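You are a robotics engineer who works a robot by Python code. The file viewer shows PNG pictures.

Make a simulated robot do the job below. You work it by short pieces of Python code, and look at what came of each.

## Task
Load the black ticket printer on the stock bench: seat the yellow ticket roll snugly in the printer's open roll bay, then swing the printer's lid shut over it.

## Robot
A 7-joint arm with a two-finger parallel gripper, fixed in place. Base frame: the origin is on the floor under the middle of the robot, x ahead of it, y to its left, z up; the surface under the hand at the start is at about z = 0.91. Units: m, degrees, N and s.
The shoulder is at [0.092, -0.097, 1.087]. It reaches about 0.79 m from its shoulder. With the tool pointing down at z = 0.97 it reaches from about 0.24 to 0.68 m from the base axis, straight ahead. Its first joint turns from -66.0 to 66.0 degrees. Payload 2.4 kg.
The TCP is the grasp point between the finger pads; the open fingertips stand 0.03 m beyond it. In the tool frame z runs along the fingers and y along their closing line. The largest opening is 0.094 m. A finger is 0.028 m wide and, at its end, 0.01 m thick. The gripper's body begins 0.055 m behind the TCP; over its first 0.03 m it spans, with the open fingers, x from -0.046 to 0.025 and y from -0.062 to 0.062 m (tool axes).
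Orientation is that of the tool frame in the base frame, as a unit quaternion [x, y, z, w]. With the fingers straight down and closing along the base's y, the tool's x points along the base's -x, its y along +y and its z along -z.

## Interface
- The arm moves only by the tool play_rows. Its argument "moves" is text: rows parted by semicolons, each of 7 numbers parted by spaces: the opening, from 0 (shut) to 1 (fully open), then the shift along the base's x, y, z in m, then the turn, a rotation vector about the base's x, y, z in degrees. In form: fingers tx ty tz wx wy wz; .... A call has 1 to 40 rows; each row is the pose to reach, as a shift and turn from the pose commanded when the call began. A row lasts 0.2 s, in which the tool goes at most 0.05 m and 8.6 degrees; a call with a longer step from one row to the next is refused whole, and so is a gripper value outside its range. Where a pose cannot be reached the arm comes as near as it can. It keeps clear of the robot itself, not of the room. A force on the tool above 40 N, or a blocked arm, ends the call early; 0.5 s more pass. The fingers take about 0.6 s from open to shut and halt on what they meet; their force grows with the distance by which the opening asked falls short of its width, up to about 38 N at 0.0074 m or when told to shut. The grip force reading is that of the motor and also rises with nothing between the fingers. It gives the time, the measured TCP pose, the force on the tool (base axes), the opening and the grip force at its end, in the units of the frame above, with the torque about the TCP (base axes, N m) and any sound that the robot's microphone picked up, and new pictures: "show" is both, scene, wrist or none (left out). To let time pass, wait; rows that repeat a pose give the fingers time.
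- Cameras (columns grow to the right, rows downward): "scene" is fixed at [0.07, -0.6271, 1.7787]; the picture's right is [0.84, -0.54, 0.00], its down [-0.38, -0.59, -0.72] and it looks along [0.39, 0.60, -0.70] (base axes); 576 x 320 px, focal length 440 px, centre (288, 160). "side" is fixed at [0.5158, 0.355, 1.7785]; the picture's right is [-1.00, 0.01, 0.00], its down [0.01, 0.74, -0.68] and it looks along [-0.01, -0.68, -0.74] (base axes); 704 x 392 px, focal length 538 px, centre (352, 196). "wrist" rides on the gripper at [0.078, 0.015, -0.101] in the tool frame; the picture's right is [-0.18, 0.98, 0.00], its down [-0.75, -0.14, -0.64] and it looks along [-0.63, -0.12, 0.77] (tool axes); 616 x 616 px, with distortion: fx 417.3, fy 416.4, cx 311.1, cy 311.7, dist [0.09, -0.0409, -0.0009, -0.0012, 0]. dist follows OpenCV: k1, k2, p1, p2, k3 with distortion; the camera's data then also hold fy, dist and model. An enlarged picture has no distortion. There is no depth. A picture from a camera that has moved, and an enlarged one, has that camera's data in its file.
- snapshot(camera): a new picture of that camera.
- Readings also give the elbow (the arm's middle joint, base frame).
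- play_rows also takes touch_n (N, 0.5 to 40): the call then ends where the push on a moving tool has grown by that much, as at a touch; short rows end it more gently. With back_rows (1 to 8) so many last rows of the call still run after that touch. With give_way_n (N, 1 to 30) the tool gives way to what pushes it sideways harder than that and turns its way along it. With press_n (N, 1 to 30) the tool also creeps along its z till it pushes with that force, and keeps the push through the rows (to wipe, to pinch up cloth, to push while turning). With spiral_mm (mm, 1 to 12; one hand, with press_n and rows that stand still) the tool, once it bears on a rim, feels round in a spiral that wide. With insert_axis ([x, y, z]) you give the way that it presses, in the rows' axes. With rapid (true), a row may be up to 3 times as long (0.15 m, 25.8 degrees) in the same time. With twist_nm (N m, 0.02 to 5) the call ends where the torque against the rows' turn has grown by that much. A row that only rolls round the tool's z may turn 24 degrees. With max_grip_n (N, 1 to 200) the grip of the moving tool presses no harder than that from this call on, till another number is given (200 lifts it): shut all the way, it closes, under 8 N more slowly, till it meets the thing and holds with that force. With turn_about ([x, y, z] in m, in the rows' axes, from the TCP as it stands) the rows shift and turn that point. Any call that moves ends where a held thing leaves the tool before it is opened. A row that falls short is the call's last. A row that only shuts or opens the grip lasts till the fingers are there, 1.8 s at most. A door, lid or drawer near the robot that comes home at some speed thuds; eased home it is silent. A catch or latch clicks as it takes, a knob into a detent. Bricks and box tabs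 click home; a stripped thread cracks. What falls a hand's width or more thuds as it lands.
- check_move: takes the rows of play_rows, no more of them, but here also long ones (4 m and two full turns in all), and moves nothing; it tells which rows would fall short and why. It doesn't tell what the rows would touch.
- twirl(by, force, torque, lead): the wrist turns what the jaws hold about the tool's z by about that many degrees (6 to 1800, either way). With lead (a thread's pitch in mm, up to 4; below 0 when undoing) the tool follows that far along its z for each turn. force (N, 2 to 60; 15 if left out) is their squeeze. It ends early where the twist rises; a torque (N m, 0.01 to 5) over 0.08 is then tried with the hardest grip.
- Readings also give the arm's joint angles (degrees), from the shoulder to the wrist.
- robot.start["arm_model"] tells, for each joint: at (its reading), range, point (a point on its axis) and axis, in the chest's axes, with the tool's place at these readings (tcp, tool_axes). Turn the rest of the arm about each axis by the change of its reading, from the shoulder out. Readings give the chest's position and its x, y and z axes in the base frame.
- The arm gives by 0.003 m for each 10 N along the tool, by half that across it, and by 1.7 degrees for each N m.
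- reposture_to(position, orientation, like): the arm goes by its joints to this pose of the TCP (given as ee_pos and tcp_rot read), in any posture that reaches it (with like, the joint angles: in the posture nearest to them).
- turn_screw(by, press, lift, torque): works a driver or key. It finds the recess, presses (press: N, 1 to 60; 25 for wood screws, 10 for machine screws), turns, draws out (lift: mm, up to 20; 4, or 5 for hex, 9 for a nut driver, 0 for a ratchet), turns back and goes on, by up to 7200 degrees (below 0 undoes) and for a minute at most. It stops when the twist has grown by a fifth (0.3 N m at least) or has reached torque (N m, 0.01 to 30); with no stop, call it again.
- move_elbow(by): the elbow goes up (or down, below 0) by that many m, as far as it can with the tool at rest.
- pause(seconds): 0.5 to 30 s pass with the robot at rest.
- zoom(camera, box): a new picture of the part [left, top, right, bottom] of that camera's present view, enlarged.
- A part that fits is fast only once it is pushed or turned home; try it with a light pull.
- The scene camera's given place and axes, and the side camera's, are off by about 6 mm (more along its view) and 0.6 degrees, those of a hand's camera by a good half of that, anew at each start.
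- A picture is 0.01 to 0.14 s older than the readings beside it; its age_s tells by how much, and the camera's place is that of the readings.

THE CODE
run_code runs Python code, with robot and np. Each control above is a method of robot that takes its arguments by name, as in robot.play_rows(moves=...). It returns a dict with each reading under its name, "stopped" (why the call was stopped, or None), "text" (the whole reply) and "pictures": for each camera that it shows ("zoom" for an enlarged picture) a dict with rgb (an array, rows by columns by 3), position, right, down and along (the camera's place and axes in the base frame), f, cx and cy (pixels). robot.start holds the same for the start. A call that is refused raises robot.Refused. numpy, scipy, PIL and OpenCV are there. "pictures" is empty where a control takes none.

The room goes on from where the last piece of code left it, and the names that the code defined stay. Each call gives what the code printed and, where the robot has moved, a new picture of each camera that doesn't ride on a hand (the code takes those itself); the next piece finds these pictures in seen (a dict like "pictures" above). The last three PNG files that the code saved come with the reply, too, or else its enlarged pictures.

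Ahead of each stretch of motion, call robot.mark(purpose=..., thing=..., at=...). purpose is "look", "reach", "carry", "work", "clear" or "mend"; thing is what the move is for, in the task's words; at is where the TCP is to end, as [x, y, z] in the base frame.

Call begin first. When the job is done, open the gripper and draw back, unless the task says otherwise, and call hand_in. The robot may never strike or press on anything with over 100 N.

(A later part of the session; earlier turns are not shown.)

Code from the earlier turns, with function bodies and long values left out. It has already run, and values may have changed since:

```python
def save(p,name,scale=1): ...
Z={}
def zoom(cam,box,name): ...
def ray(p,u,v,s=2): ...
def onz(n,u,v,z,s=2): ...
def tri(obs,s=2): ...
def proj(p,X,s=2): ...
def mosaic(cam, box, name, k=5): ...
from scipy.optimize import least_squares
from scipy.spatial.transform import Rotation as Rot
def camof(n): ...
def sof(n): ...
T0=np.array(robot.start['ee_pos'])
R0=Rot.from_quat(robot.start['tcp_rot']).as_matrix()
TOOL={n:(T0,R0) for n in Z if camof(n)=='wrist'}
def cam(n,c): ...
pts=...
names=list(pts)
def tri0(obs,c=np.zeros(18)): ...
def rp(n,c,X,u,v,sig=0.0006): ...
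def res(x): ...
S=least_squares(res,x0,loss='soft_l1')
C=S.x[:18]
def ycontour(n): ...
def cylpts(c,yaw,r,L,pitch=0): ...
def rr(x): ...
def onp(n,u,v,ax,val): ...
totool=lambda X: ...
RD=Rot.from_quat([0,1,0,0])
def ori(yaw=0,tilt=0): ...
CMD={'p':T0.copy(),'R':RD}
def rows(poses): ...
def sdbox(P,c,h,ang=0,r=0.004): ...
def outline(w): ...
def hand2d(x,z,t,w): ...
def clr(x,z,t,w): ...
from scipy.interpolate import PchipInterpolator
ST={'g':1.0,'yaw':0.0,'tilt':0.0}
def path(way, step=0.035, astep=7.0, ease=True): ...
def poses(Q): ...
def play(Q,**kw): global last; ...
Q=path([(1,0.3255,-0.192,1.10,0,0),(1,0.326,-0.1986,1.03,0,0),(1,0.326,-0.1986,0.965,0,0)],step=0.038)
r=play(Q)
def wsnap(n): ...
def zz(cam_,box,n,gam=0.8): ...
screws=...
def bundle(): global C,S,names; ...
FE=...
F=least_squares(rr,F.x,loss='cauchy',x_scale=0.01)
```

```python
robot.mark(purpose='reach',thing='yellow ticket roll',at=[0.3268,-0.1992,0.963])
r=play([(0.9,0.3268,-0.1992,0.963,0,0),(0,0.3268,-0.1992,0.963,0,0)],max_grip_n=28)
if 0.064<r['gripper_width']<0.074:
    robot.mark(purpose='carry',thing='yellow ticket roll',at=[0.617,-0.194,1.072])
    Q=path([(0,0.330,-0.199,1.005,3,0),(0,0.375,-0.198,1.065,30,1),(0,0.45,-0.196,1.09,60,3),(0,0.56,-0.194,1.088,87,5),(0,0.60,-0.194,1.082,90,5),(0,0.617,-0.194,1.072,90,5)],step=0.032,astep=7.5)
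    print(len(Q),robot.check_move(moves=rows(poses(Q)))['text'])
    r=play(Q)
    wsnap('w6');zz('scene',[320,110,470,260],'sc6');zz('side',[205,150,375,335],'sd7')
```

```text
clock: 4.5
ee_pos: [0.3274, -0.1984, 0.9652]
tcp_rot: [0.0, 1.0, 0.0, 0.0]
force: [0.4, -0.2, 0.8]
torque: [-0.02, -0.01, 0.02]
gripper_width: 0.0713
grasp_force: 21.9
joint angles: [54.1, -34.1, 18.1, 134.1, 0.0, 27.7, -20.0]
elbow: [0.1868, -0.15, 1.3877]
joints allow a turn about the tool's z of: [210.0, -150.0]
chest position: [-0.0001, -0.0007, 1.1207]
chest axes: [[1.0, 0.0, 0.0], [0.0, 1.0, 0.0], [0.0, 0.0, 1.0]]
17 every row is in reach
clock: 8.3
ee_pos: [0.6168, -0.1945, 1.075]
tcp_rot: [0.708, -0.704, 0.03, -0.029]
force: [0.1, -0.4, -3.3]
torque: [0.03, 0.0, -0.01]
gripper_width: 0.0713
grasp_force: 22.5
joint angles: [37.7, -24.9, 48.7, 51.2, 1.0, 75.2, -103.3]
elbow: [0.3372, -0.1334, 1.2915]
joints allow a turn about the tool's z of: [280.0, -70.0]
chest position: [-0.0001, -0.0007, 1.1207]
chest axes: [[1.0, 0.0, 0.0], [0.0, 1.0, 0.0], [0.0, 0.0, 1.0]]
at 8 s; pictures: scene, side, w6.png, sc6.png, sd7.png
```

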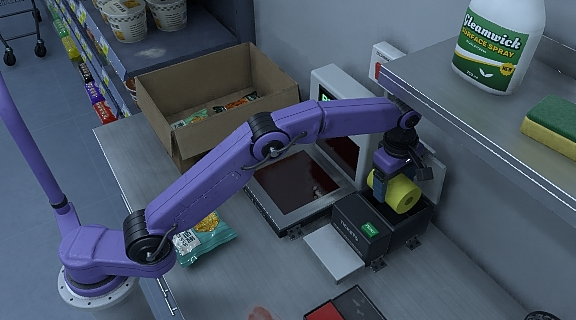

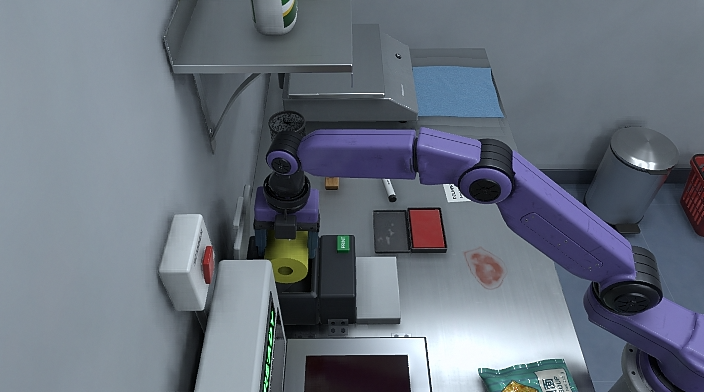

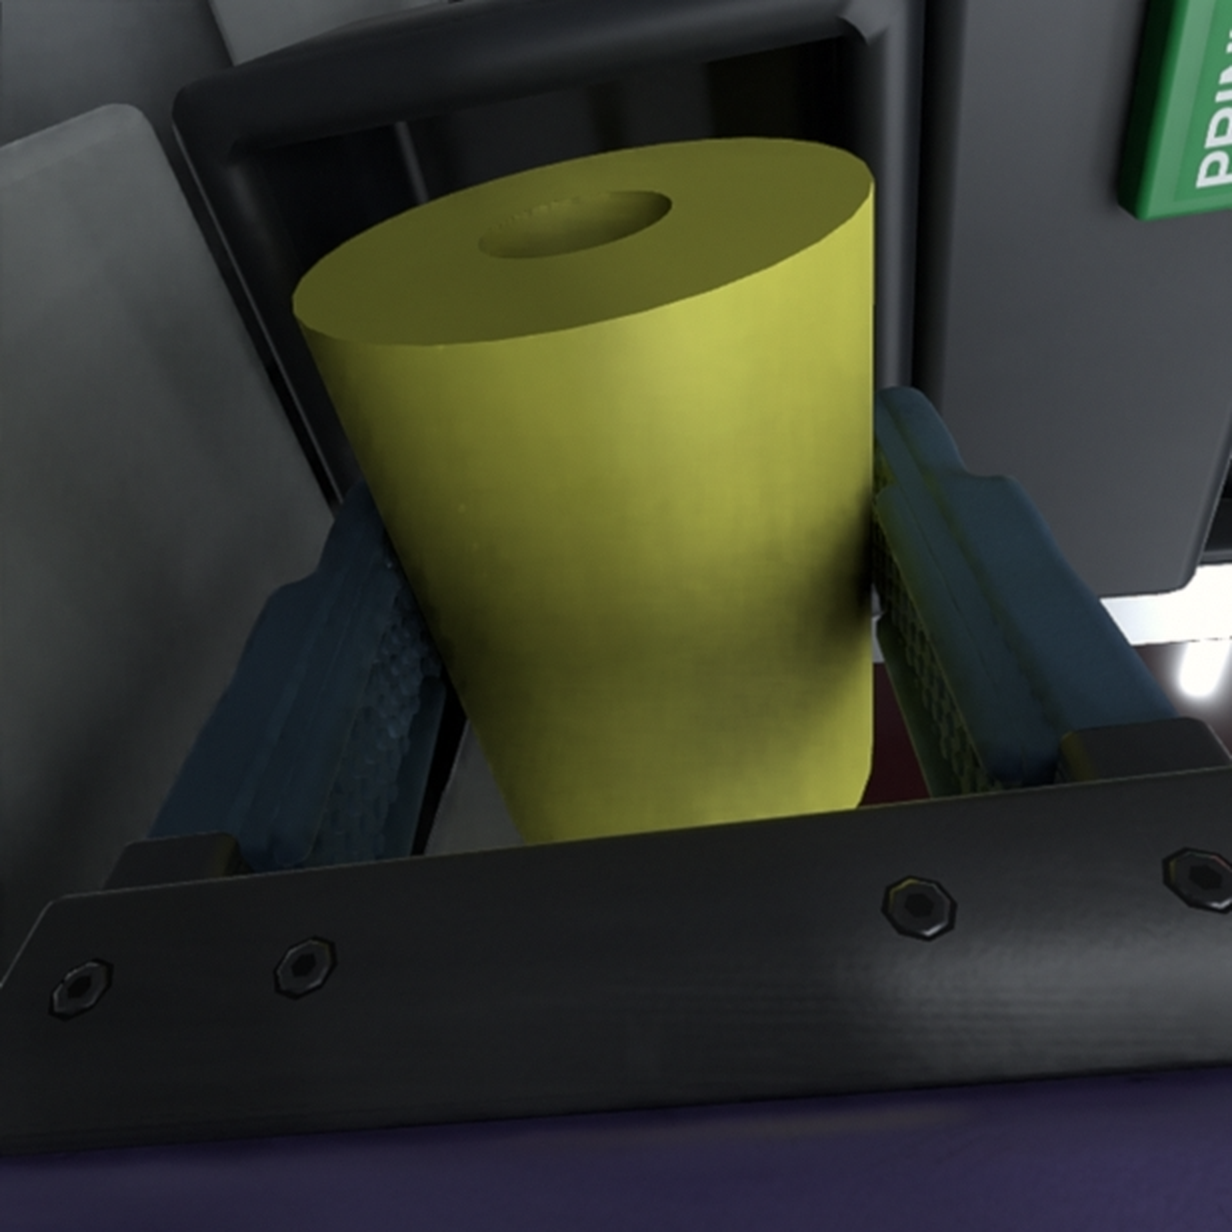

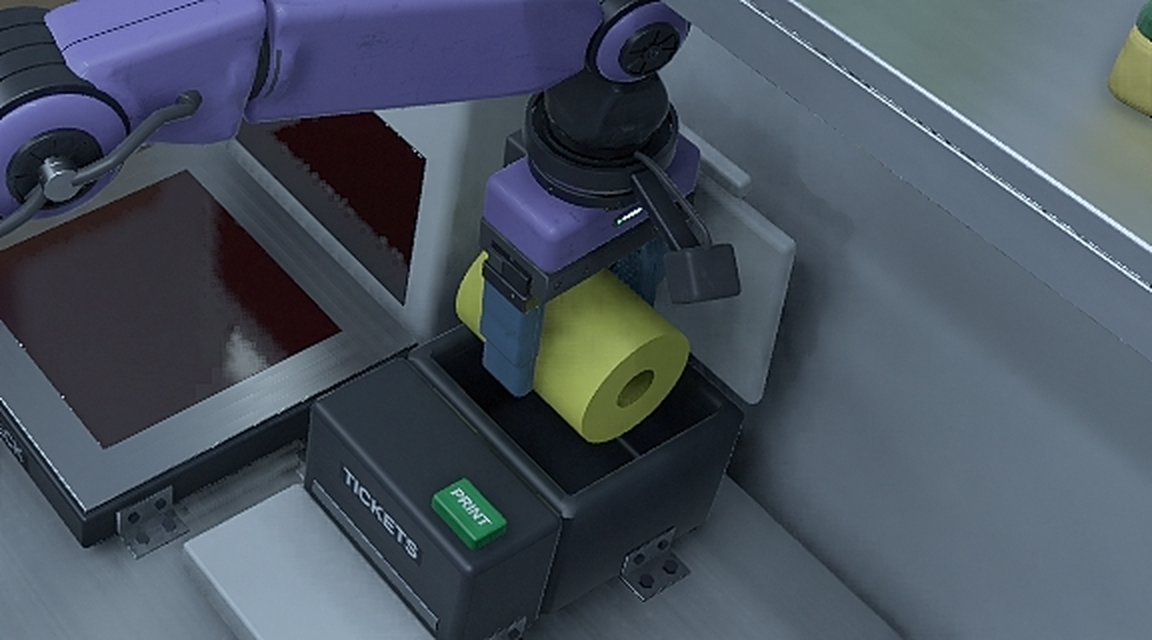

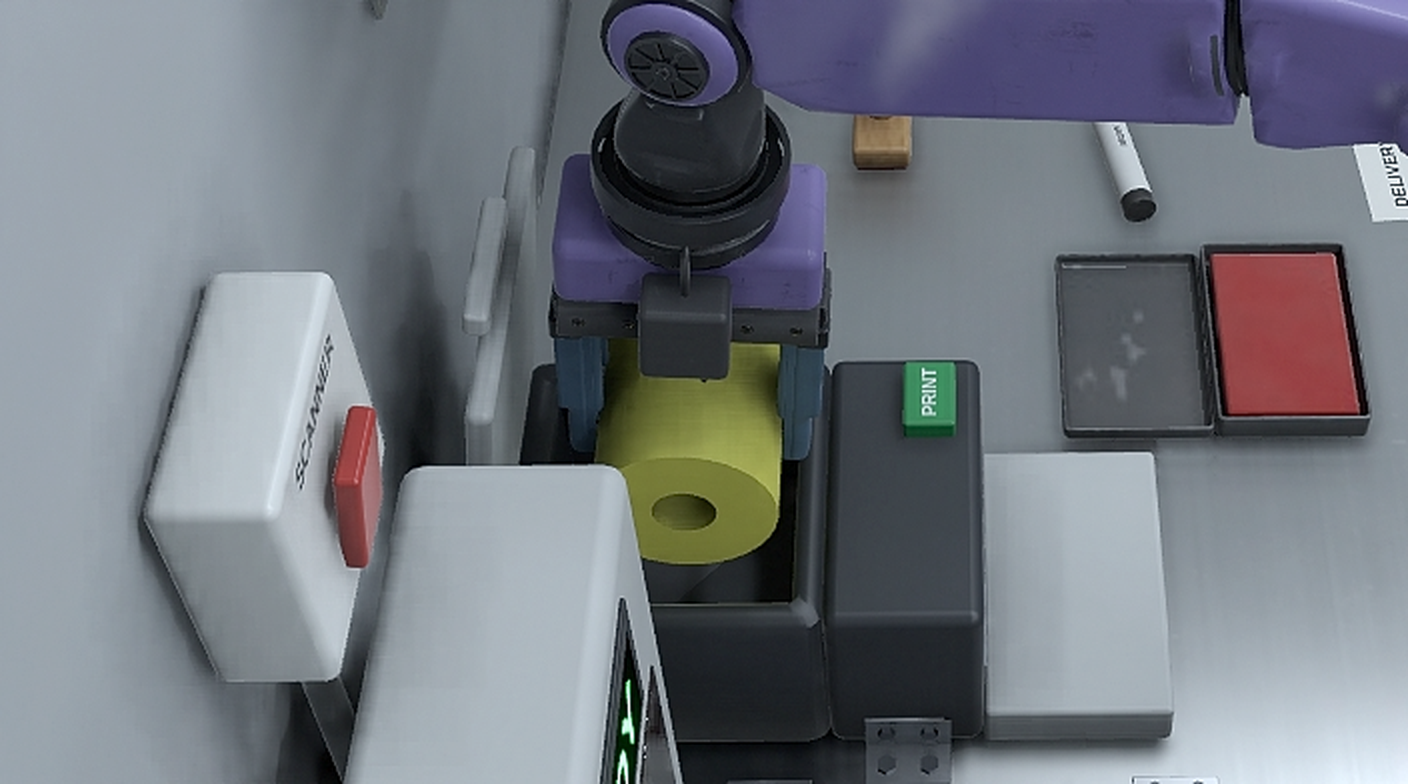

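```python
T,R=TOOL['w6'];print((Rot.from_matrix(R)*RD.inv()).as_euler('zxy',degrees=True))
print('model centre',T+R@[0.001,0,0.0197])
e1,_=tri0([('sc6',636,388),('w6',574,222)],C);print('-y end',e1,_)
print('+y end',onp('sd7',684,511,2,e1[2]),onp('sd7',684,511,1,e1[1]+0.096))
print('bay corners from wrist',onp('w6',845,38,2,1.001),onp('w6',235,160,2,1.001),onp('w6',845,38,2,1.004),onp('w6',235,160,2,1.004))
print(tri0([('w6',845,38),('sd2',793,160),('sc2',568,481)],C),tri0([('w6',235,160),('sd2',412,163),('sc2',738,378)],C))
print('P',tri0([('w6',1217,172),('SD',591,485),('w1',388,492)],C),tri0([('SD',591,485),('w1',388,492)],C),onp('w6',1217,172,2,1.014))
for u,v,yy in [(822,412,0.014),(810,452,0.013),(558,404,0.014),(569,446,0.013),(830,340,0.016),(550,330,0.016)]:
    X=onp('sd7',u,v,1,T[1]+yy);print(X,R.T@(X-T))
print('front wall',onp('sd7',792,590,2,1.0),onp('sd2',778,500,2,1.0),onp('sd2',790,180,2,1.0))
zz('side',[240,222,330,310],'sd8',0.55)
zz('wrist',[60,0,500,140],'w7',0.55)
```

```text
[90.3274 -0.0675 -4.7856]
model centre [ 0.6184 -0.1955  1.0554]
-y end [ 0.6177 -0.2437  1.0553] [0.0009, 0.0009]
+y end [ 0.6168 -0.1459  1.0553] [ 0.6172 -0.1477  1.0528]
bay corners from wrist [ 0.5785 -0.2514  1.001 ] [ 0.6883 -0.2514  1.001 ] [ 0.5788 -0.2518  1.004 ] [ 0.6867 -0.2518  1.004 ]
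(array([ 0.5778, -0.2508,  1.0016]), [0.001, 0.0005, 0.0008]) (array([ 0.6848, -0.2502,  1.0053]), [0.0021, 0.0023, 0.0013])
P (array([ 0.5235, -0.2245,  1.0137]), [0.0009, 0.0005, 0.0008]) (array([ 0.5234, -0.2236,  1.0146]), [0.0003, 0.0003]) [ 0.5233 -0.2254  1.014 ]
[ 0.5644 -0.1805  1.0712] [-0.0143  0.0525 -0.0006]
[ 0.5704 -0.1815  1.0438] [-0.0133  0.0487  0.0272]
[ 0.6657 -0.1805  1.078 ] [-0.0137 -0.049   0.0011]
[ 0.6652 -0.1815  1.0494] [-0.0128 -0.0461  0.0295]
[ 0.5592 -0.1785  1.118 ] [-0.0163  0.0537 -0.0476]
[ 0.6622 -0.1785  1.1255] [-0.0157 -0.0496 -0.0465]
front wall [ 0.5786 -0.1456  1.    ] [ 0.5775 -0.141   1.    ] [ 0.578  -0.2451  1.    ]
at 8 s; pictures: sd8.png, w7.png
```

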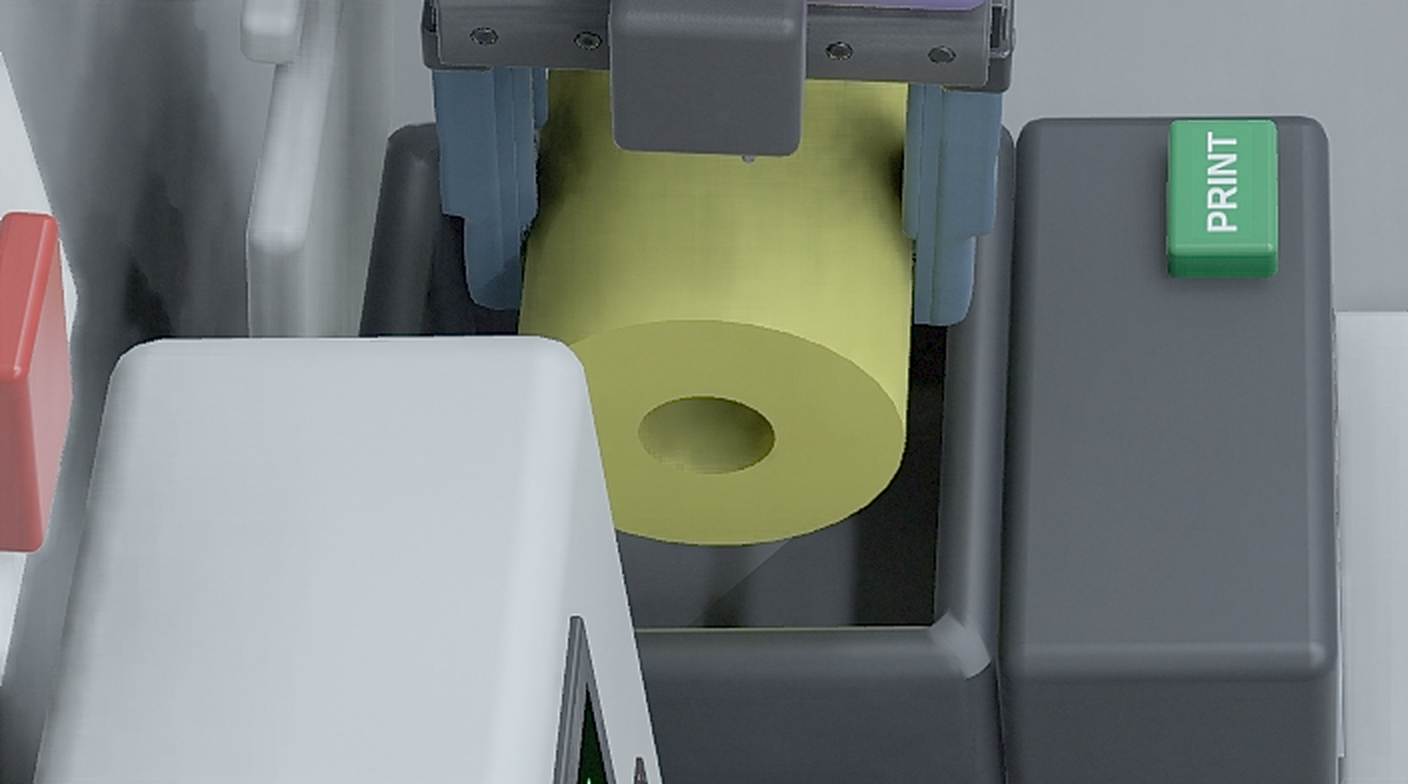

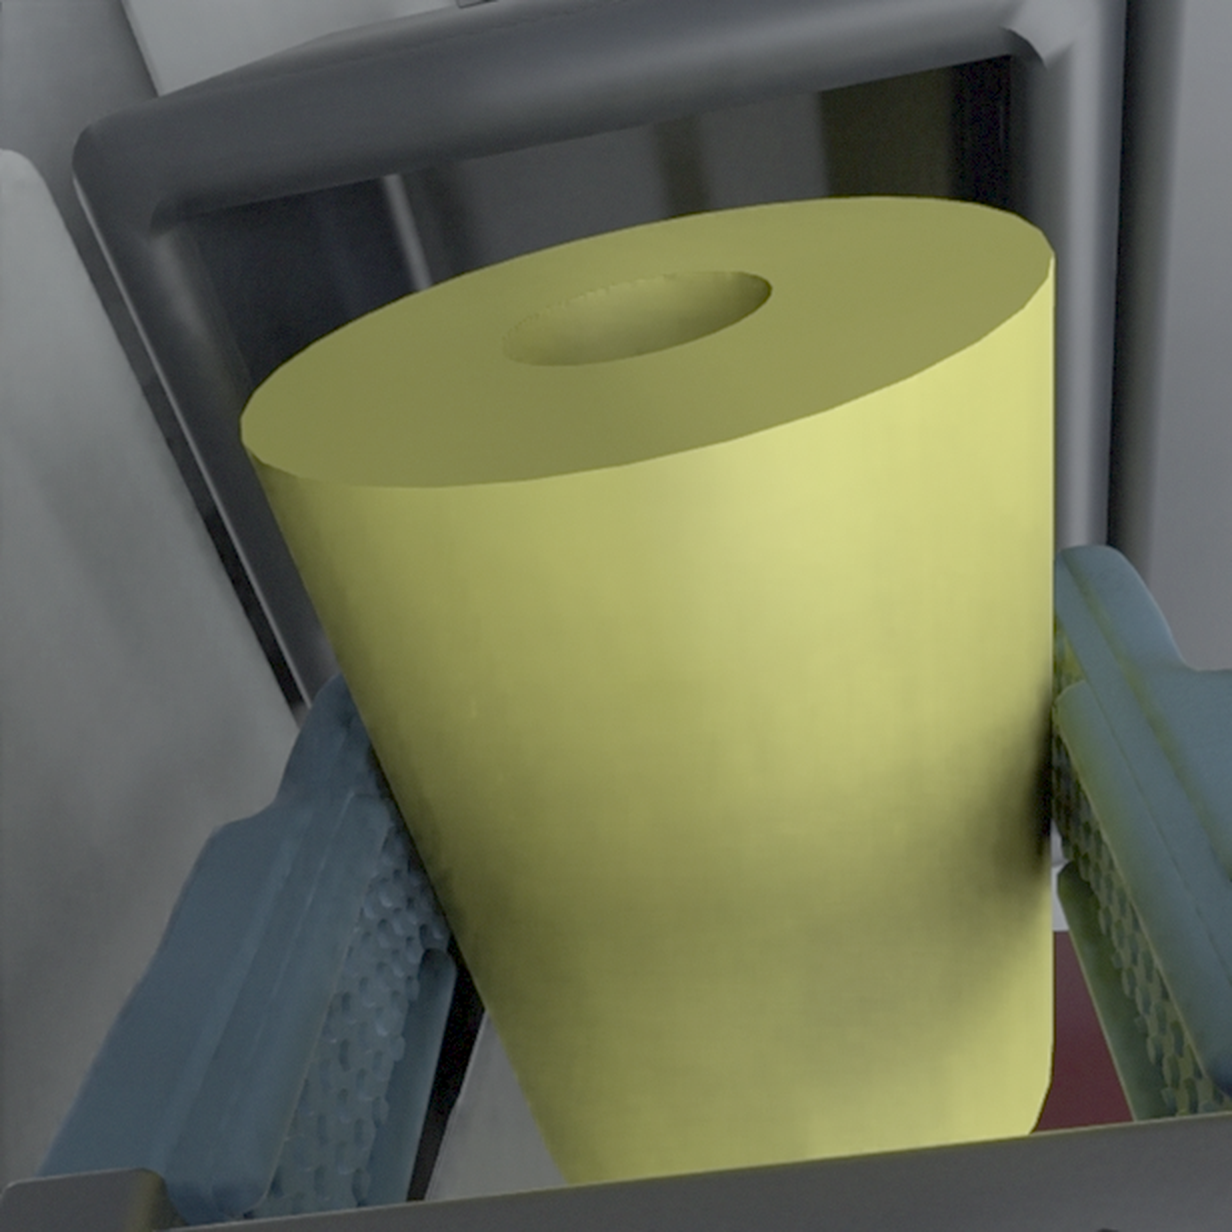

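```python
robot.mark(purpose='carry',thing='yellow ticket roll',at=[0.633,-0.193,0.977])
Q=path([(0,0.6275,-0.193,1.037,89.8,5),(0,0.6325,-0.193,1.008,89.8,3.5),(0,0.633,-0.193,0.98,89.8,1.6),(0,0.633,-0.193,0.968,89.8,1.5)],step=0.005,ease=False)
r=play(Q,touch_n=4)
wsnap('w8');zz('scene',[330,130,460,260],'sc7',0.6);zz('side',[230,205,340,315],'sd9',0.55)
```

```text
clock: 13.3
ee_pos: [0.634, -0.1943, 0.9766]
tcp_rot: [-0.705, 0.709, -0.008, 0.011]
force: [-0.6, -0.5, -2.0]
torque: [0.01, 0.0, 0.0]
gripper_width: 0.0713
grasp_force: 22.4
joint angles: [34.7, -21.8, 61.3, 47.5, 0.6, 69.7, -102.8]
elbow: [0.374, -0.1373, 1.2355]
joints allow a turn about the tool's z of: [280.0, -70.0]
chest position: [-0.0001, -0.0007, 1.1207]
chest axes: [[1.0, 0.0, 0.0], [0.0, 1.0, 0.0], [0.0, 0.0, 1.0]]
stopped in row 22: the force on the tool changed by as much as was asked; the commanded pose now lies on the row's line, as far along as the tool got
STOPPED stopped in row 22: the force on the tool changed by as much as was asked; the commanded pose now lies on the row's line, as far along as the tool got [89.6726  0.2387 -1.5404]
at 13 s; pictures: scene, side, w8.png, sc7.png, sd9.png
```

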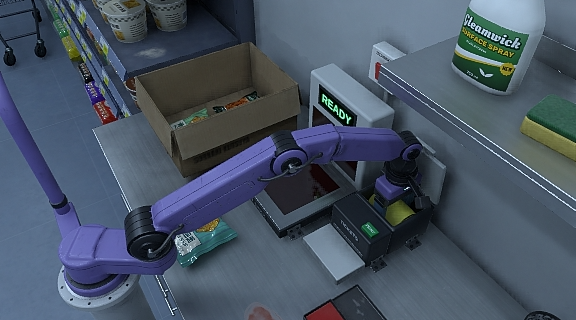

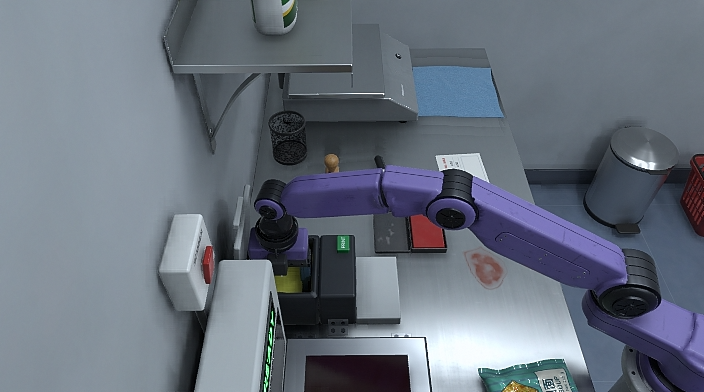

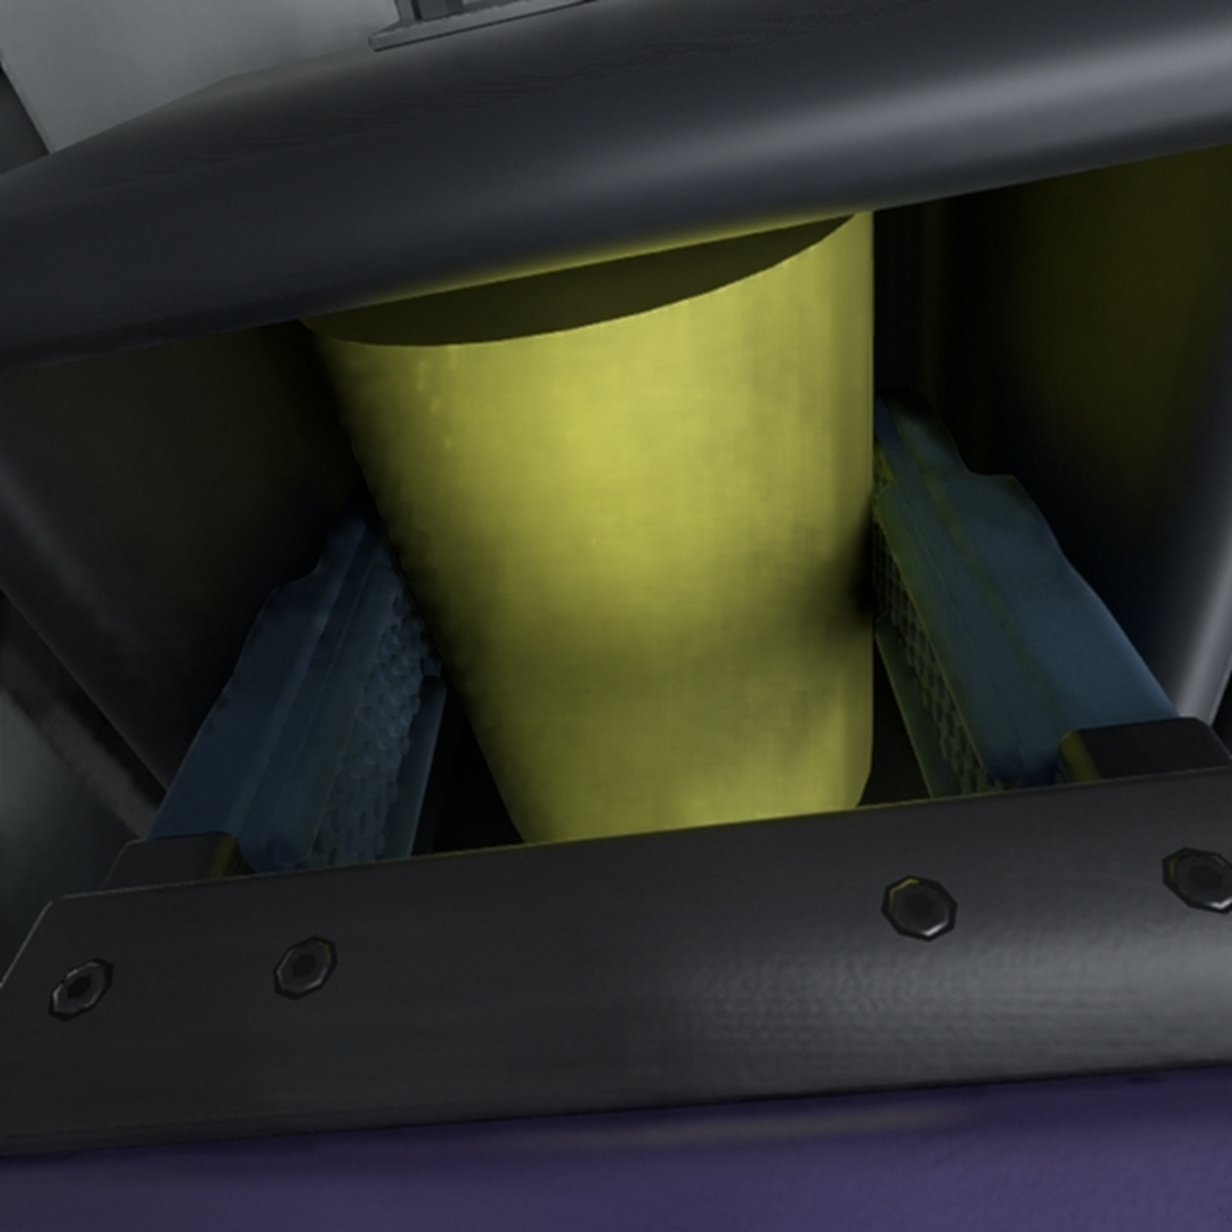

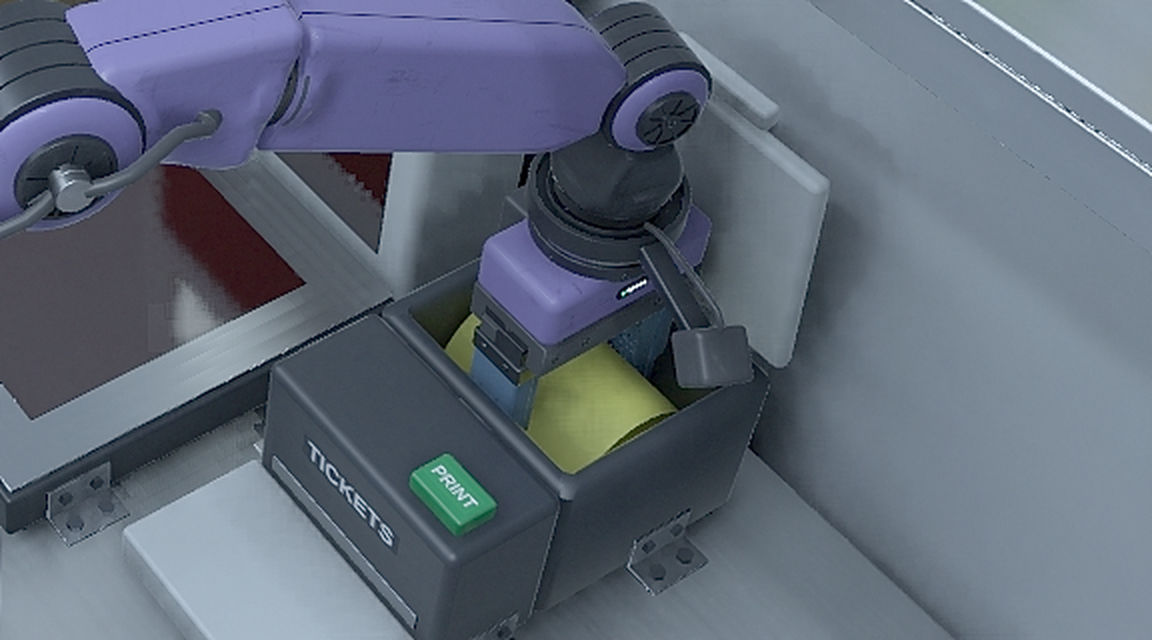

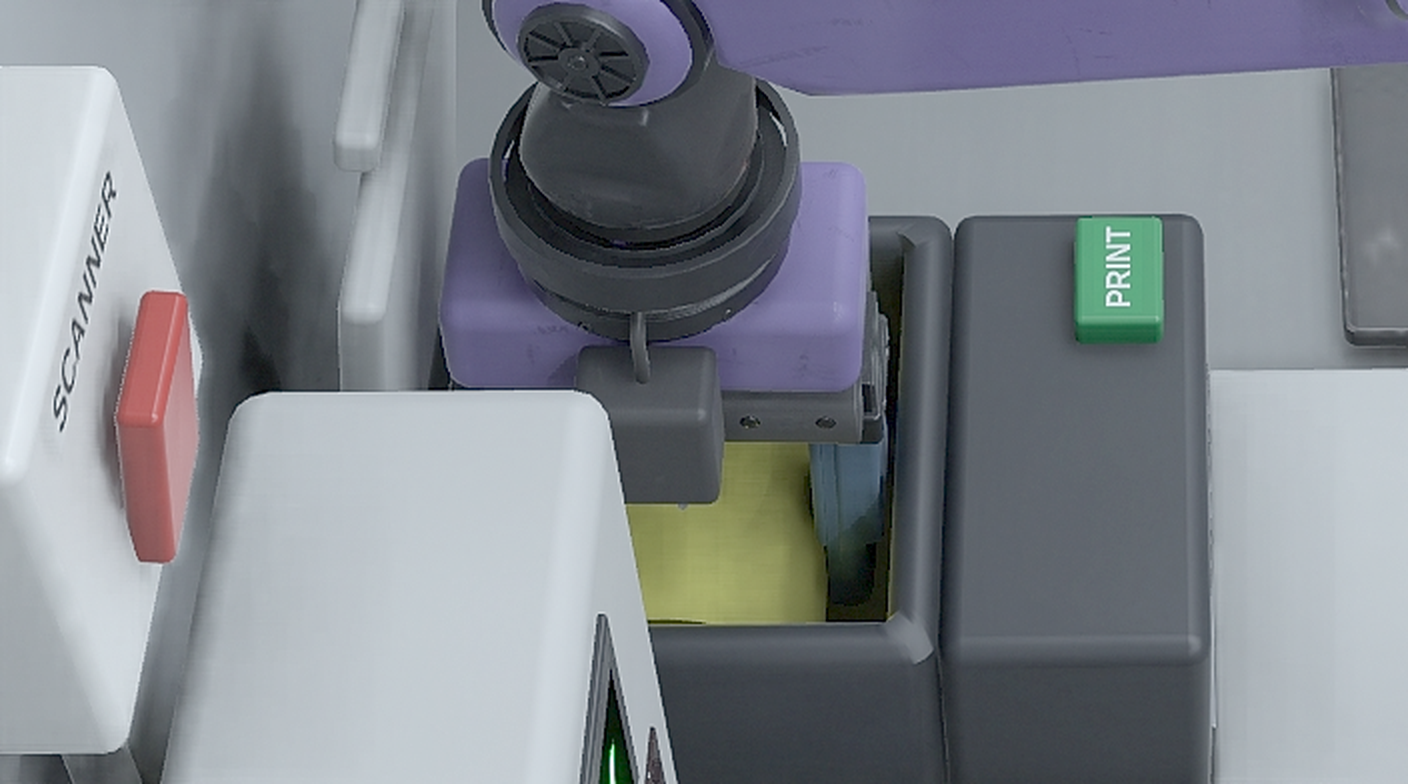

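```python
CMD['p']=np.array([0.633,-0.193,0.976]);ST['yaw'],ST['tilt']=89.8,1.55;CMD['R']=ori(89.8,1.55)
print('switch',tri0([('SC2',338,103),('sd5',443,648)],C),onp('sd7',326,275,2,1.282),'tower',onp('sd7',500,466,2,1.166))
print('shelf',tri0([('SC2',364,180),('sd5',836,154)],C),tri0([('SC2',350,252),('sd5',837,206)],C),onp('sd5',412,156,2,1.407),'bracket',onp('sd5',508,362,0,0.726),'wall',onp('SC',1100,622,2,0.91),onp('SD',148,110,2,0.91))
print('lid low',tri0([('w6',128,108),('SC',1055,470),('w1',412,1037)],C))
for u,v in [(340,320),(385,320),(342,388),(386,388)]:print('lid end',onp('sd9',u,v,1,-0.126))
def tcp_from_edge(ex,ez,t,w):
    t=np.radians(t);return ex-w/2*np.cos(t)-0.03*np.sin(t),ez-w/2*np.sin(t)+0.03*np.cos(t)
YL=-0.143;GW=0.37;w=GW*0.0943
Fx,Fz=tcp_from_edge(0.688,1.149,30,w);Gx,Gz=tcp_from_edge(0.7015,1.122,30,w)
ST['g']=0.795
WAY=[(0.795,0.6328,-0.193,0.99,89.8,2),(0.795,0.6325,-0.193,1.008,89.8,3.5),(0.795,0.627,-0.193,1.04,89.8,6),(0.7,0.619,-0.178,1.078,90,11),(0.42,0.620,-0.148,1.13,90,22),(GW,0.638,YL,1.163,90,29),(GW,Fx,YL,Fz,90,30),(GW,Gx,YL,Gz,90,30)]
Qd=path(WAY,step=0.008,astep=3,ease=False)
for q in Qd:
    P=hand2d(q[1],q[3],q[5],q[0]*0.0943);hub=q[1:4]-0.198*ori(q[4],q[5]).as_matrix()[:,2]
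    print(q,clr(q[1]-0.0028,q[3]+0.0025,q[5],q[0]*0.0943),'wall %.3f roll %.4f'%(0.726-P[:,0].max(),np.linalg.norm(P-[0.6335,0.957],axis=1).min()-0.036),hub)
print(robot.check_move(moves=rows(poses(Qd)))['text'])
```

```text
switch (array([0.696 , 0.0115, 1.2813]), [0.0009, 0.0009]) [ 0.6938 -0.0718  1.282 ] tower [ 0.6633 -0.0879  1.166 ]
shelf (array([ 0.5084, -0.2009,  1.4073]), [0.0001, 0.0001]) (array([ 0.5075, -0.2012,  1.3746]), [0.0006, 0.0006]) [ 0.724  -0.2022  1.407 ] bracket [ 0.726  -0.2743  1.1978] wall [ 0.7265 -0.2902  0.91  ] [ 0.726 -0.519  0.91 ]
lid low (array([ 0.6946, -0.2615,  1.0135]), [0.0023, 0.0016, 0.0011])
lid end [ 0.6838 -0.126   1.1387]
lid end [ 0.6745 -0.126   1.1385]
lid end [ 0.6872 -0.126   1.1148]
lid end [ 0.678  -0.126   1.1146]
[ 0.795   0.6329 -0.193   0.9838 89.8     1.742 ] [0.0007 0.0008 0.0054] wall 0.041 roll 0.0014 [ 0.6269 -0.193   1.1817]
[ 0.795   0.6328 -0.193   0.9917 89.8     2.0877] [0.0007 0.0009 0.0048] wall 0.041 roll 0.0012 [ 0.6256 -0.193   1.1895]
[ 0.795   0.6327 -0.193   0.9995 89.8     2.718 ] [0.0009 0.0011 0.0045] wall 0.041 roll 0.0024 [ 0.6233 -0.193   1.1973]
[ 0.795   0.6325 -0.193   1.0073 89.8     3.4459] [0.0018 0.0041 0.0043] wall 0.041 roll 0.0048 [ 0.6206 -0.193   1.205 ]
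[ 0.795   0.6319 -0.193   1.0152 89.8     4.0474] [0.0055 0.0045 0.0044] wall 0.042 roll 0.0089 [ 0.6179 -0.193   1.2127]
[ 0.795   0.6306 -0.193   1.0229 89.8     4.6047] [0.0049 0.0056 0.0052] wall 0.043 roll 0.0142 [ 0.6147 -0.193   1.2202]
[ 0.795   0.629  -0.193   1.0305 89.8     5.1772] [0.0042 0.009  0.0064] wall 0.045 roll 0.0202 [ 0.6111 -0.193   1.2277]
[ 0.795   0.6273 -0.193   1.0382 89.8     5.8289] [0.0049 0.0149 0.0077] wall 0.047 roll 0.0264 [ 0.6072 -0.193   1.2352]
[ 0.7917  0.6257 -0.1924  1.0458 89.812   6.6041] [0.0093 0.0215 0.0093] wall 0.048 roll 0.0326 [ 0.6029 -0.1924  1.2425]
[ 0.7793  0.6238 -0.1903  1.0531 89.853   7.4477] [0.0141 0.0291 0.0117] wall 0.051 roll 0.0387 [ 0.5981 -0.1903  1.2495]
[ 0.7608  0.6219 -0.1873  1.0601 89.9061  8.3418] [0.0198 0.0367 0.0146] wall 0.054 roll 0.0445 [ 0.5931 -0.1873  1.256 ]
[ 0.7387  0.6202 -0.1837  1.0669 89.9572  9.2946] [0.0258 0.0443 0.0164] wall 0.057 roll 0.0500 [ 0.5883 -0.1837  1.2623]
[ 0.7147  0.6192 -0.1801  1.0737 89.9927 10.326 ] [0.0322 0.0517 0.0176] wall 0.059 roll 0.0554 [ 0.5837 -0.1801  1.2685]
[ 0.6897  0.619  -0.1766  1.0808 90.     11.4583] [0.0389 0.059  0.018 ] wall 0.060 roll 0.0607 [ 0.5797 -0.1766  1.2748]
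[ 0.6573  0.619  -0.1727  1.0876 90.     12.6925] [0.0458 0.0662 0.0186] wall 0.061 roll 0.0659 [ 0.5755 -0.1727  1.2807]
[ 0.6187  0.6191 -0.1684  1.0941 90.     14.0055] [0.0526 0.0733 0.0195] wall 0.062 roll 0.0710 [ 0.5712 -0.1684  1.2862]
[ 0.5767  0.6192 -0.1639  1.1005 90.     15.3849] [0.0594 0.0802 0.0206] wall 0.064 roll 0.0762 [ 0.5666 -0.1639  1.2914]
[ 0.5337  0.6193 -0.1595  1.107  90.     16.8268] [0.0665 0.0871 0.0217] wall 0.065 roll 0.0817 [ 0.562  -0.1595  1.2965]
[ 0.492   0.6195 -0.1552  1.1135 90.     18.3312] [0.0737 0.0941 0.0225] wall 0.066 roll 0.0872 [ 0.5572 -0.1552  1.3015]
[ 0.4546  0.6197 -0.1515  1.1204 90.     19.8966] [0.0812 0.1013 0.0225] wall 0.067 roll 0.0932 [ 0.5523 -0.1515  1.3066]
[ 0.426   0.6199 -0.1486  1.1277 90.     21.5083] [0.089  0.1087 0.0219] wall 0.068 roll 0.0997 [ 0.5473 -0.1486  1.3119]
[ 0.409   0.6207 -0.1469  1.1353 90.     23.1067] [0.097  0.1161 0.0203] wall 0.068 roll 0.1066 [ 0.543  -0.1469  1.3174]
[ 0.396   0.623  -0.1456  1.1427 90.     24.6316] [0.1051 0.1229 0.0171] wall 0.066 roll 0.1132 [ 0.5405 -0.1456  1.3227]
[ 0.3852  0.6262 -0.1445  1.1497 90.     26.0897] [0.1133 0.1272 0.0143] wall 0.063 roll 0.1196 [ 0.5391 -0.1445  1.3276]
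[ 0.3763  0.6303 -0.1436  1.1563 90.     27.4713] [0.1214 0.1305 0.0123] wall 0.059 roll 0.1257 [ 0.539  -0.1436  1.332 ]
[ 0.3705  0.6358 -0.1431  1.1618 90.     28.6989] [0.1288 0.1323 0.0118] wall 0.053 roll 0.1308 [ 0.5407 -0.1431  1.3355]
[ 0.37    0.6432 -0.143   1.1644 90.     29.416 ] [0.1341 0.1313 0.0105] wall 0.046 roll 0.1333 [ 0.5459 -0.143   1.3369]
[ 0.37    0.6509 -0.143   1.1657 90.     29.8138] [0.1386 0.1295 0.0095] wall 0.038 roll 0.1349 [ 0.5525 -0.143   1.3375]
[ 0.37    0.6587 -0.143   1.1662 90.     30.    ] [0.1428 0.1275 0.0111] wall 0.030 roll 0.1360 [ 0.5597 -0.143   1.3377]
[ 0.37    0.6648 -0.143   1.1616 90.     30.    ] [0.1419 0.1214 0.011 ] wall 0.024 roll 0.1322 [ 0.5658 -0.143   1.333 ]
[ 0.37    0.6682 -0.143   1.1546 90.     30.    ] [0.138  0.1137 0.0111] wall 0.021 roll 0.1259 [ 0.5692 -0.143   1.326 ]
[ 0.37    0.6703 -0.143   1.147  90.     30.    ] [0.1332 0.1059 0.0101] wall 0.018 roll 0.1189 [ 0.5713 -0.143   1.3185]
[ 0.37    0.6714 -0.143   1.1393 90.     30.    ] [0.1278 0.0981 0.0102] wall 0.017 roll 0.1115 [ 0.5724 -0.143   1.3107]
every row is in reach
at 13 s; pictures: scene, side
```

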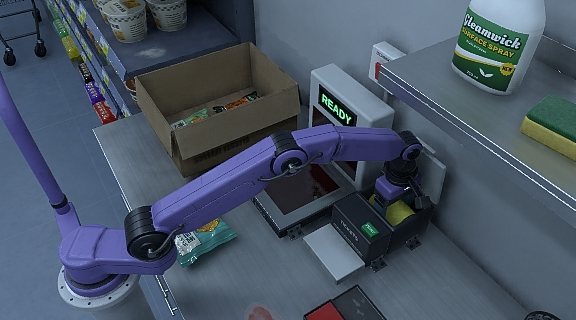

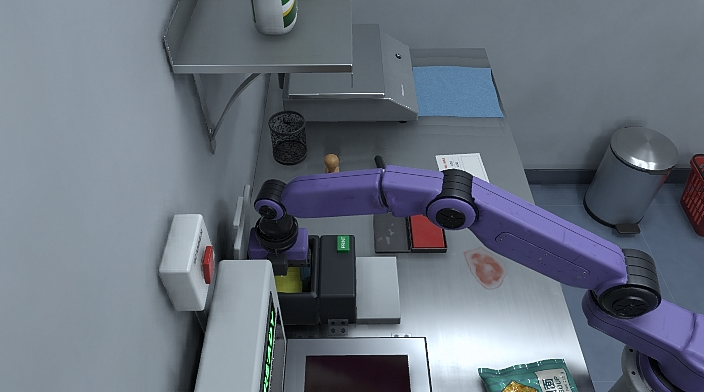

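```python
robot.mark(purpose='clear',thing='yellow ticket roll',at=[0.623,-0.190,1.055])
q0=[0.795,*CMD['p'],89.8,1.55]
r=play([q0])
if r['gripper_width']>0.0735 and r['stopped'] is None:
    r=play(path(WAY[:3]+[(0.795,0.623,-0.190,1.055,89.9,7.7)],step=0.011))
wsnap('w9');zz('scene',[330,120,470,260],'sc8',0.7);zz('side',[220,195,345,320],'sd10',0.6)
```

```text
clock: 14.0
ee_pos: [0.6329, -0.1937, 0.977]
tcp_rot: [-0.706, 0.709, -0.009, 0.01]
force: [-2.9, 0.8, 0.7]
mean force: [-2.63, 0.51, 0.11]
torque: [0.0, -0.03, 0.11]
gripper_width: 0.0738
grasp_force: 0.1
joint angles: [34.6, -21.8, 61.3, 47.5, 0.5, 69.8, -102.8]
elbow: [0.374, -0.1373, 1.2355]
joints allow a turn about the tool's z of: [280.0, -70.0]
chest position: [-0.0002, -0.0007, 1.1207]
chest axes: [[1.0, 0.0, 0.0001], [0.0, 1.0, 0.0], [-0.0001, 0.0, 1.0]]
clock: 16.3
ee_pos: [0.6236, -0.1899, 1.0565]
tcp_rot: [-0.705, 0.706, -0.049, 0.049]
force: [-0.2, 0.4, -0.4]
torque: [-0.02, -0.04, -0.02]
gripper_width: 0.0743
grasp_force: 0.0
joint angles: [37.5, -25.0, 48.3, 56.1, 1.8, 67.9, -103.0]
elbow: [0.3371, -0.1334, 1.2931]
joints allow a turn about the tool's z of: [280.0, -70.0]
chest position: [-0.0001, -0.0007, 1.1207]
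chest axes: [[1.0, 0.0, 0.0], [0.0, 1.0, 0.0], [0.0, 0.0, 1.0]]
at 16 s; pictures: scene, side, w9.png, sc8.png, sd10.png
```

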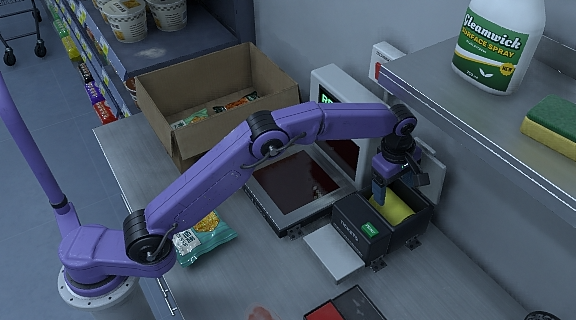

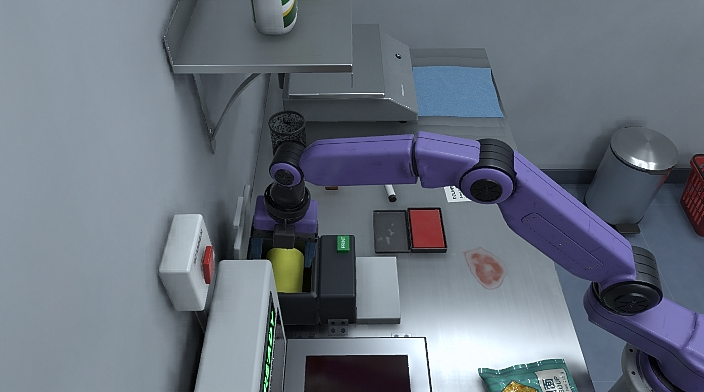

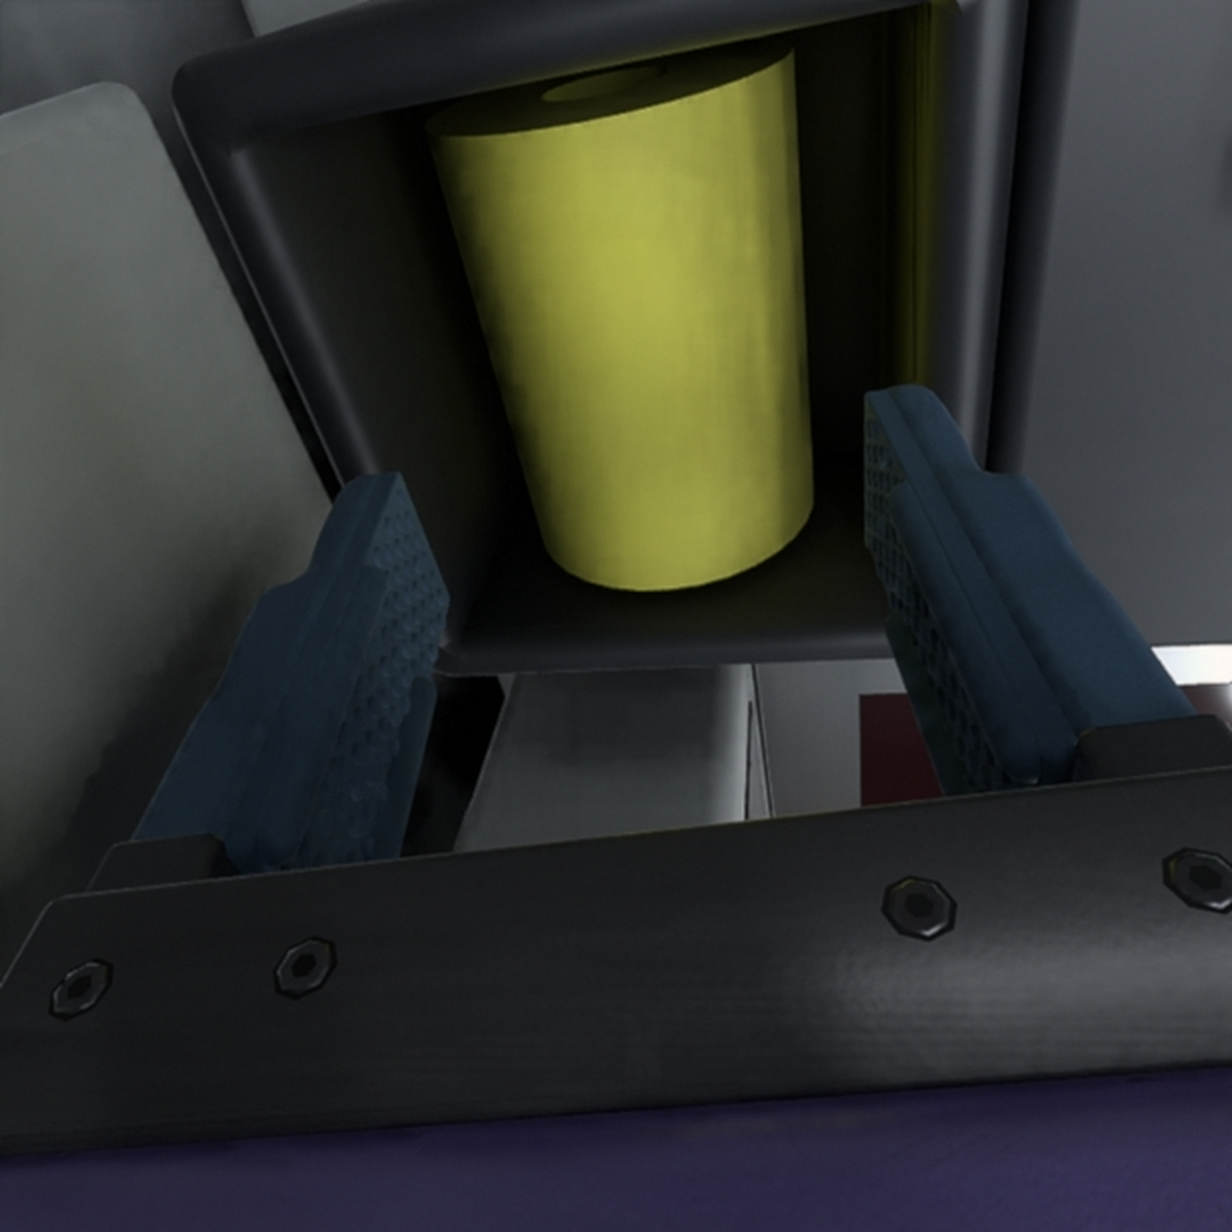

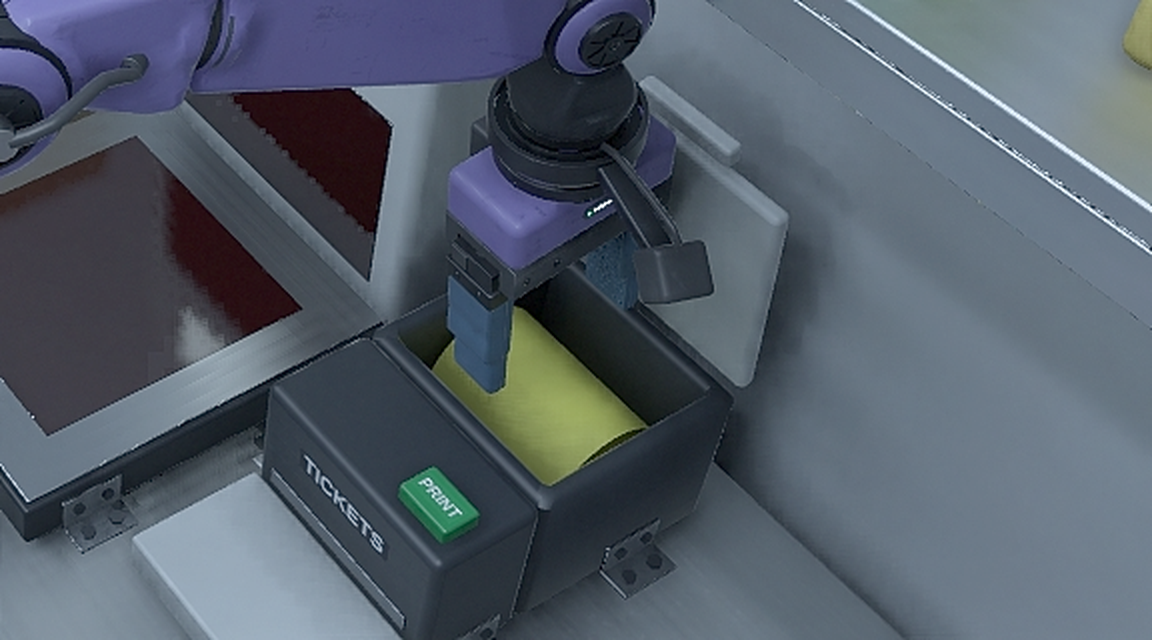

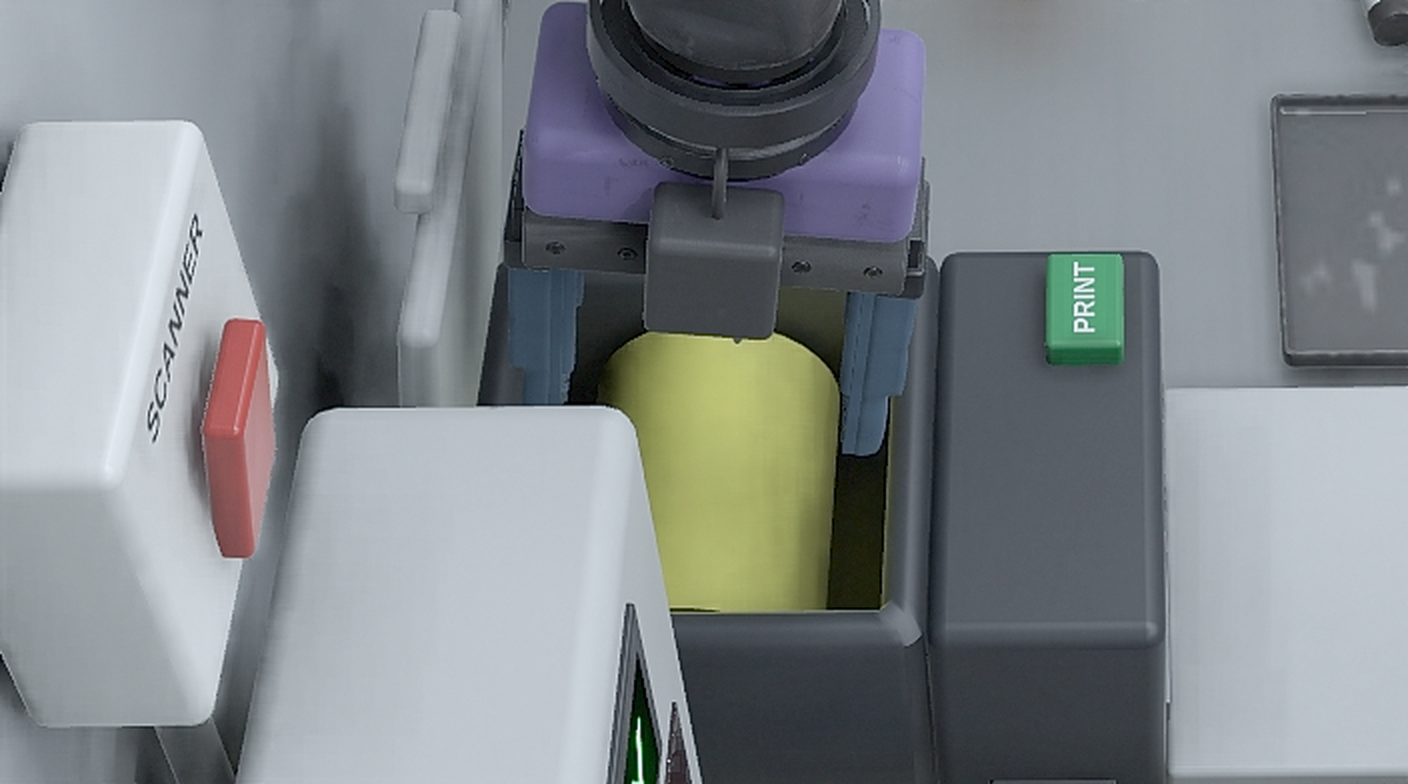

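```python
robot.mark(purpose='reach',thing="printer's lid",at=[float(Gx),YL,float(Gz)])
Q=path(WAY[3:],step=0.015,astep=4);print(len(Q))
r=play(Q)
wsnap('w10');zz('scene',[330,70,490,240],'sc9',0.7);zz('side',[195,130,345,300],'sd11',0.7)
```

```text
14
clock: 19.5
ee_pos: [0.6711, -0.1428, 1.1406]
tcp_rot: [-0.682, 0.683, -0.184, 0.183]
force: [0.0, 0.2, -0.1]
torque: [-0.01, 0.02, 0.0]
gripper_width: 0.0366
grasp_force: 0.0
joint angles: [37.3, -29.7, 38.0, 62.2, 4.7, 49.9, -99.5]
elbow: [0.3063, -0.1065, 1.3313]
joints allow a turn about the tool's z of: [280.0, -70.0]
chest position: [-0.0001, -0.0007, 1.1207]
chest axes: [[1.0, 0.0, 0.0], [0.0, 1.0, 0.0], [0.0, 0.0, 1.0]]
at 20 s; pictures: scene, side, w10.png, sc9.png, sd11.png
```

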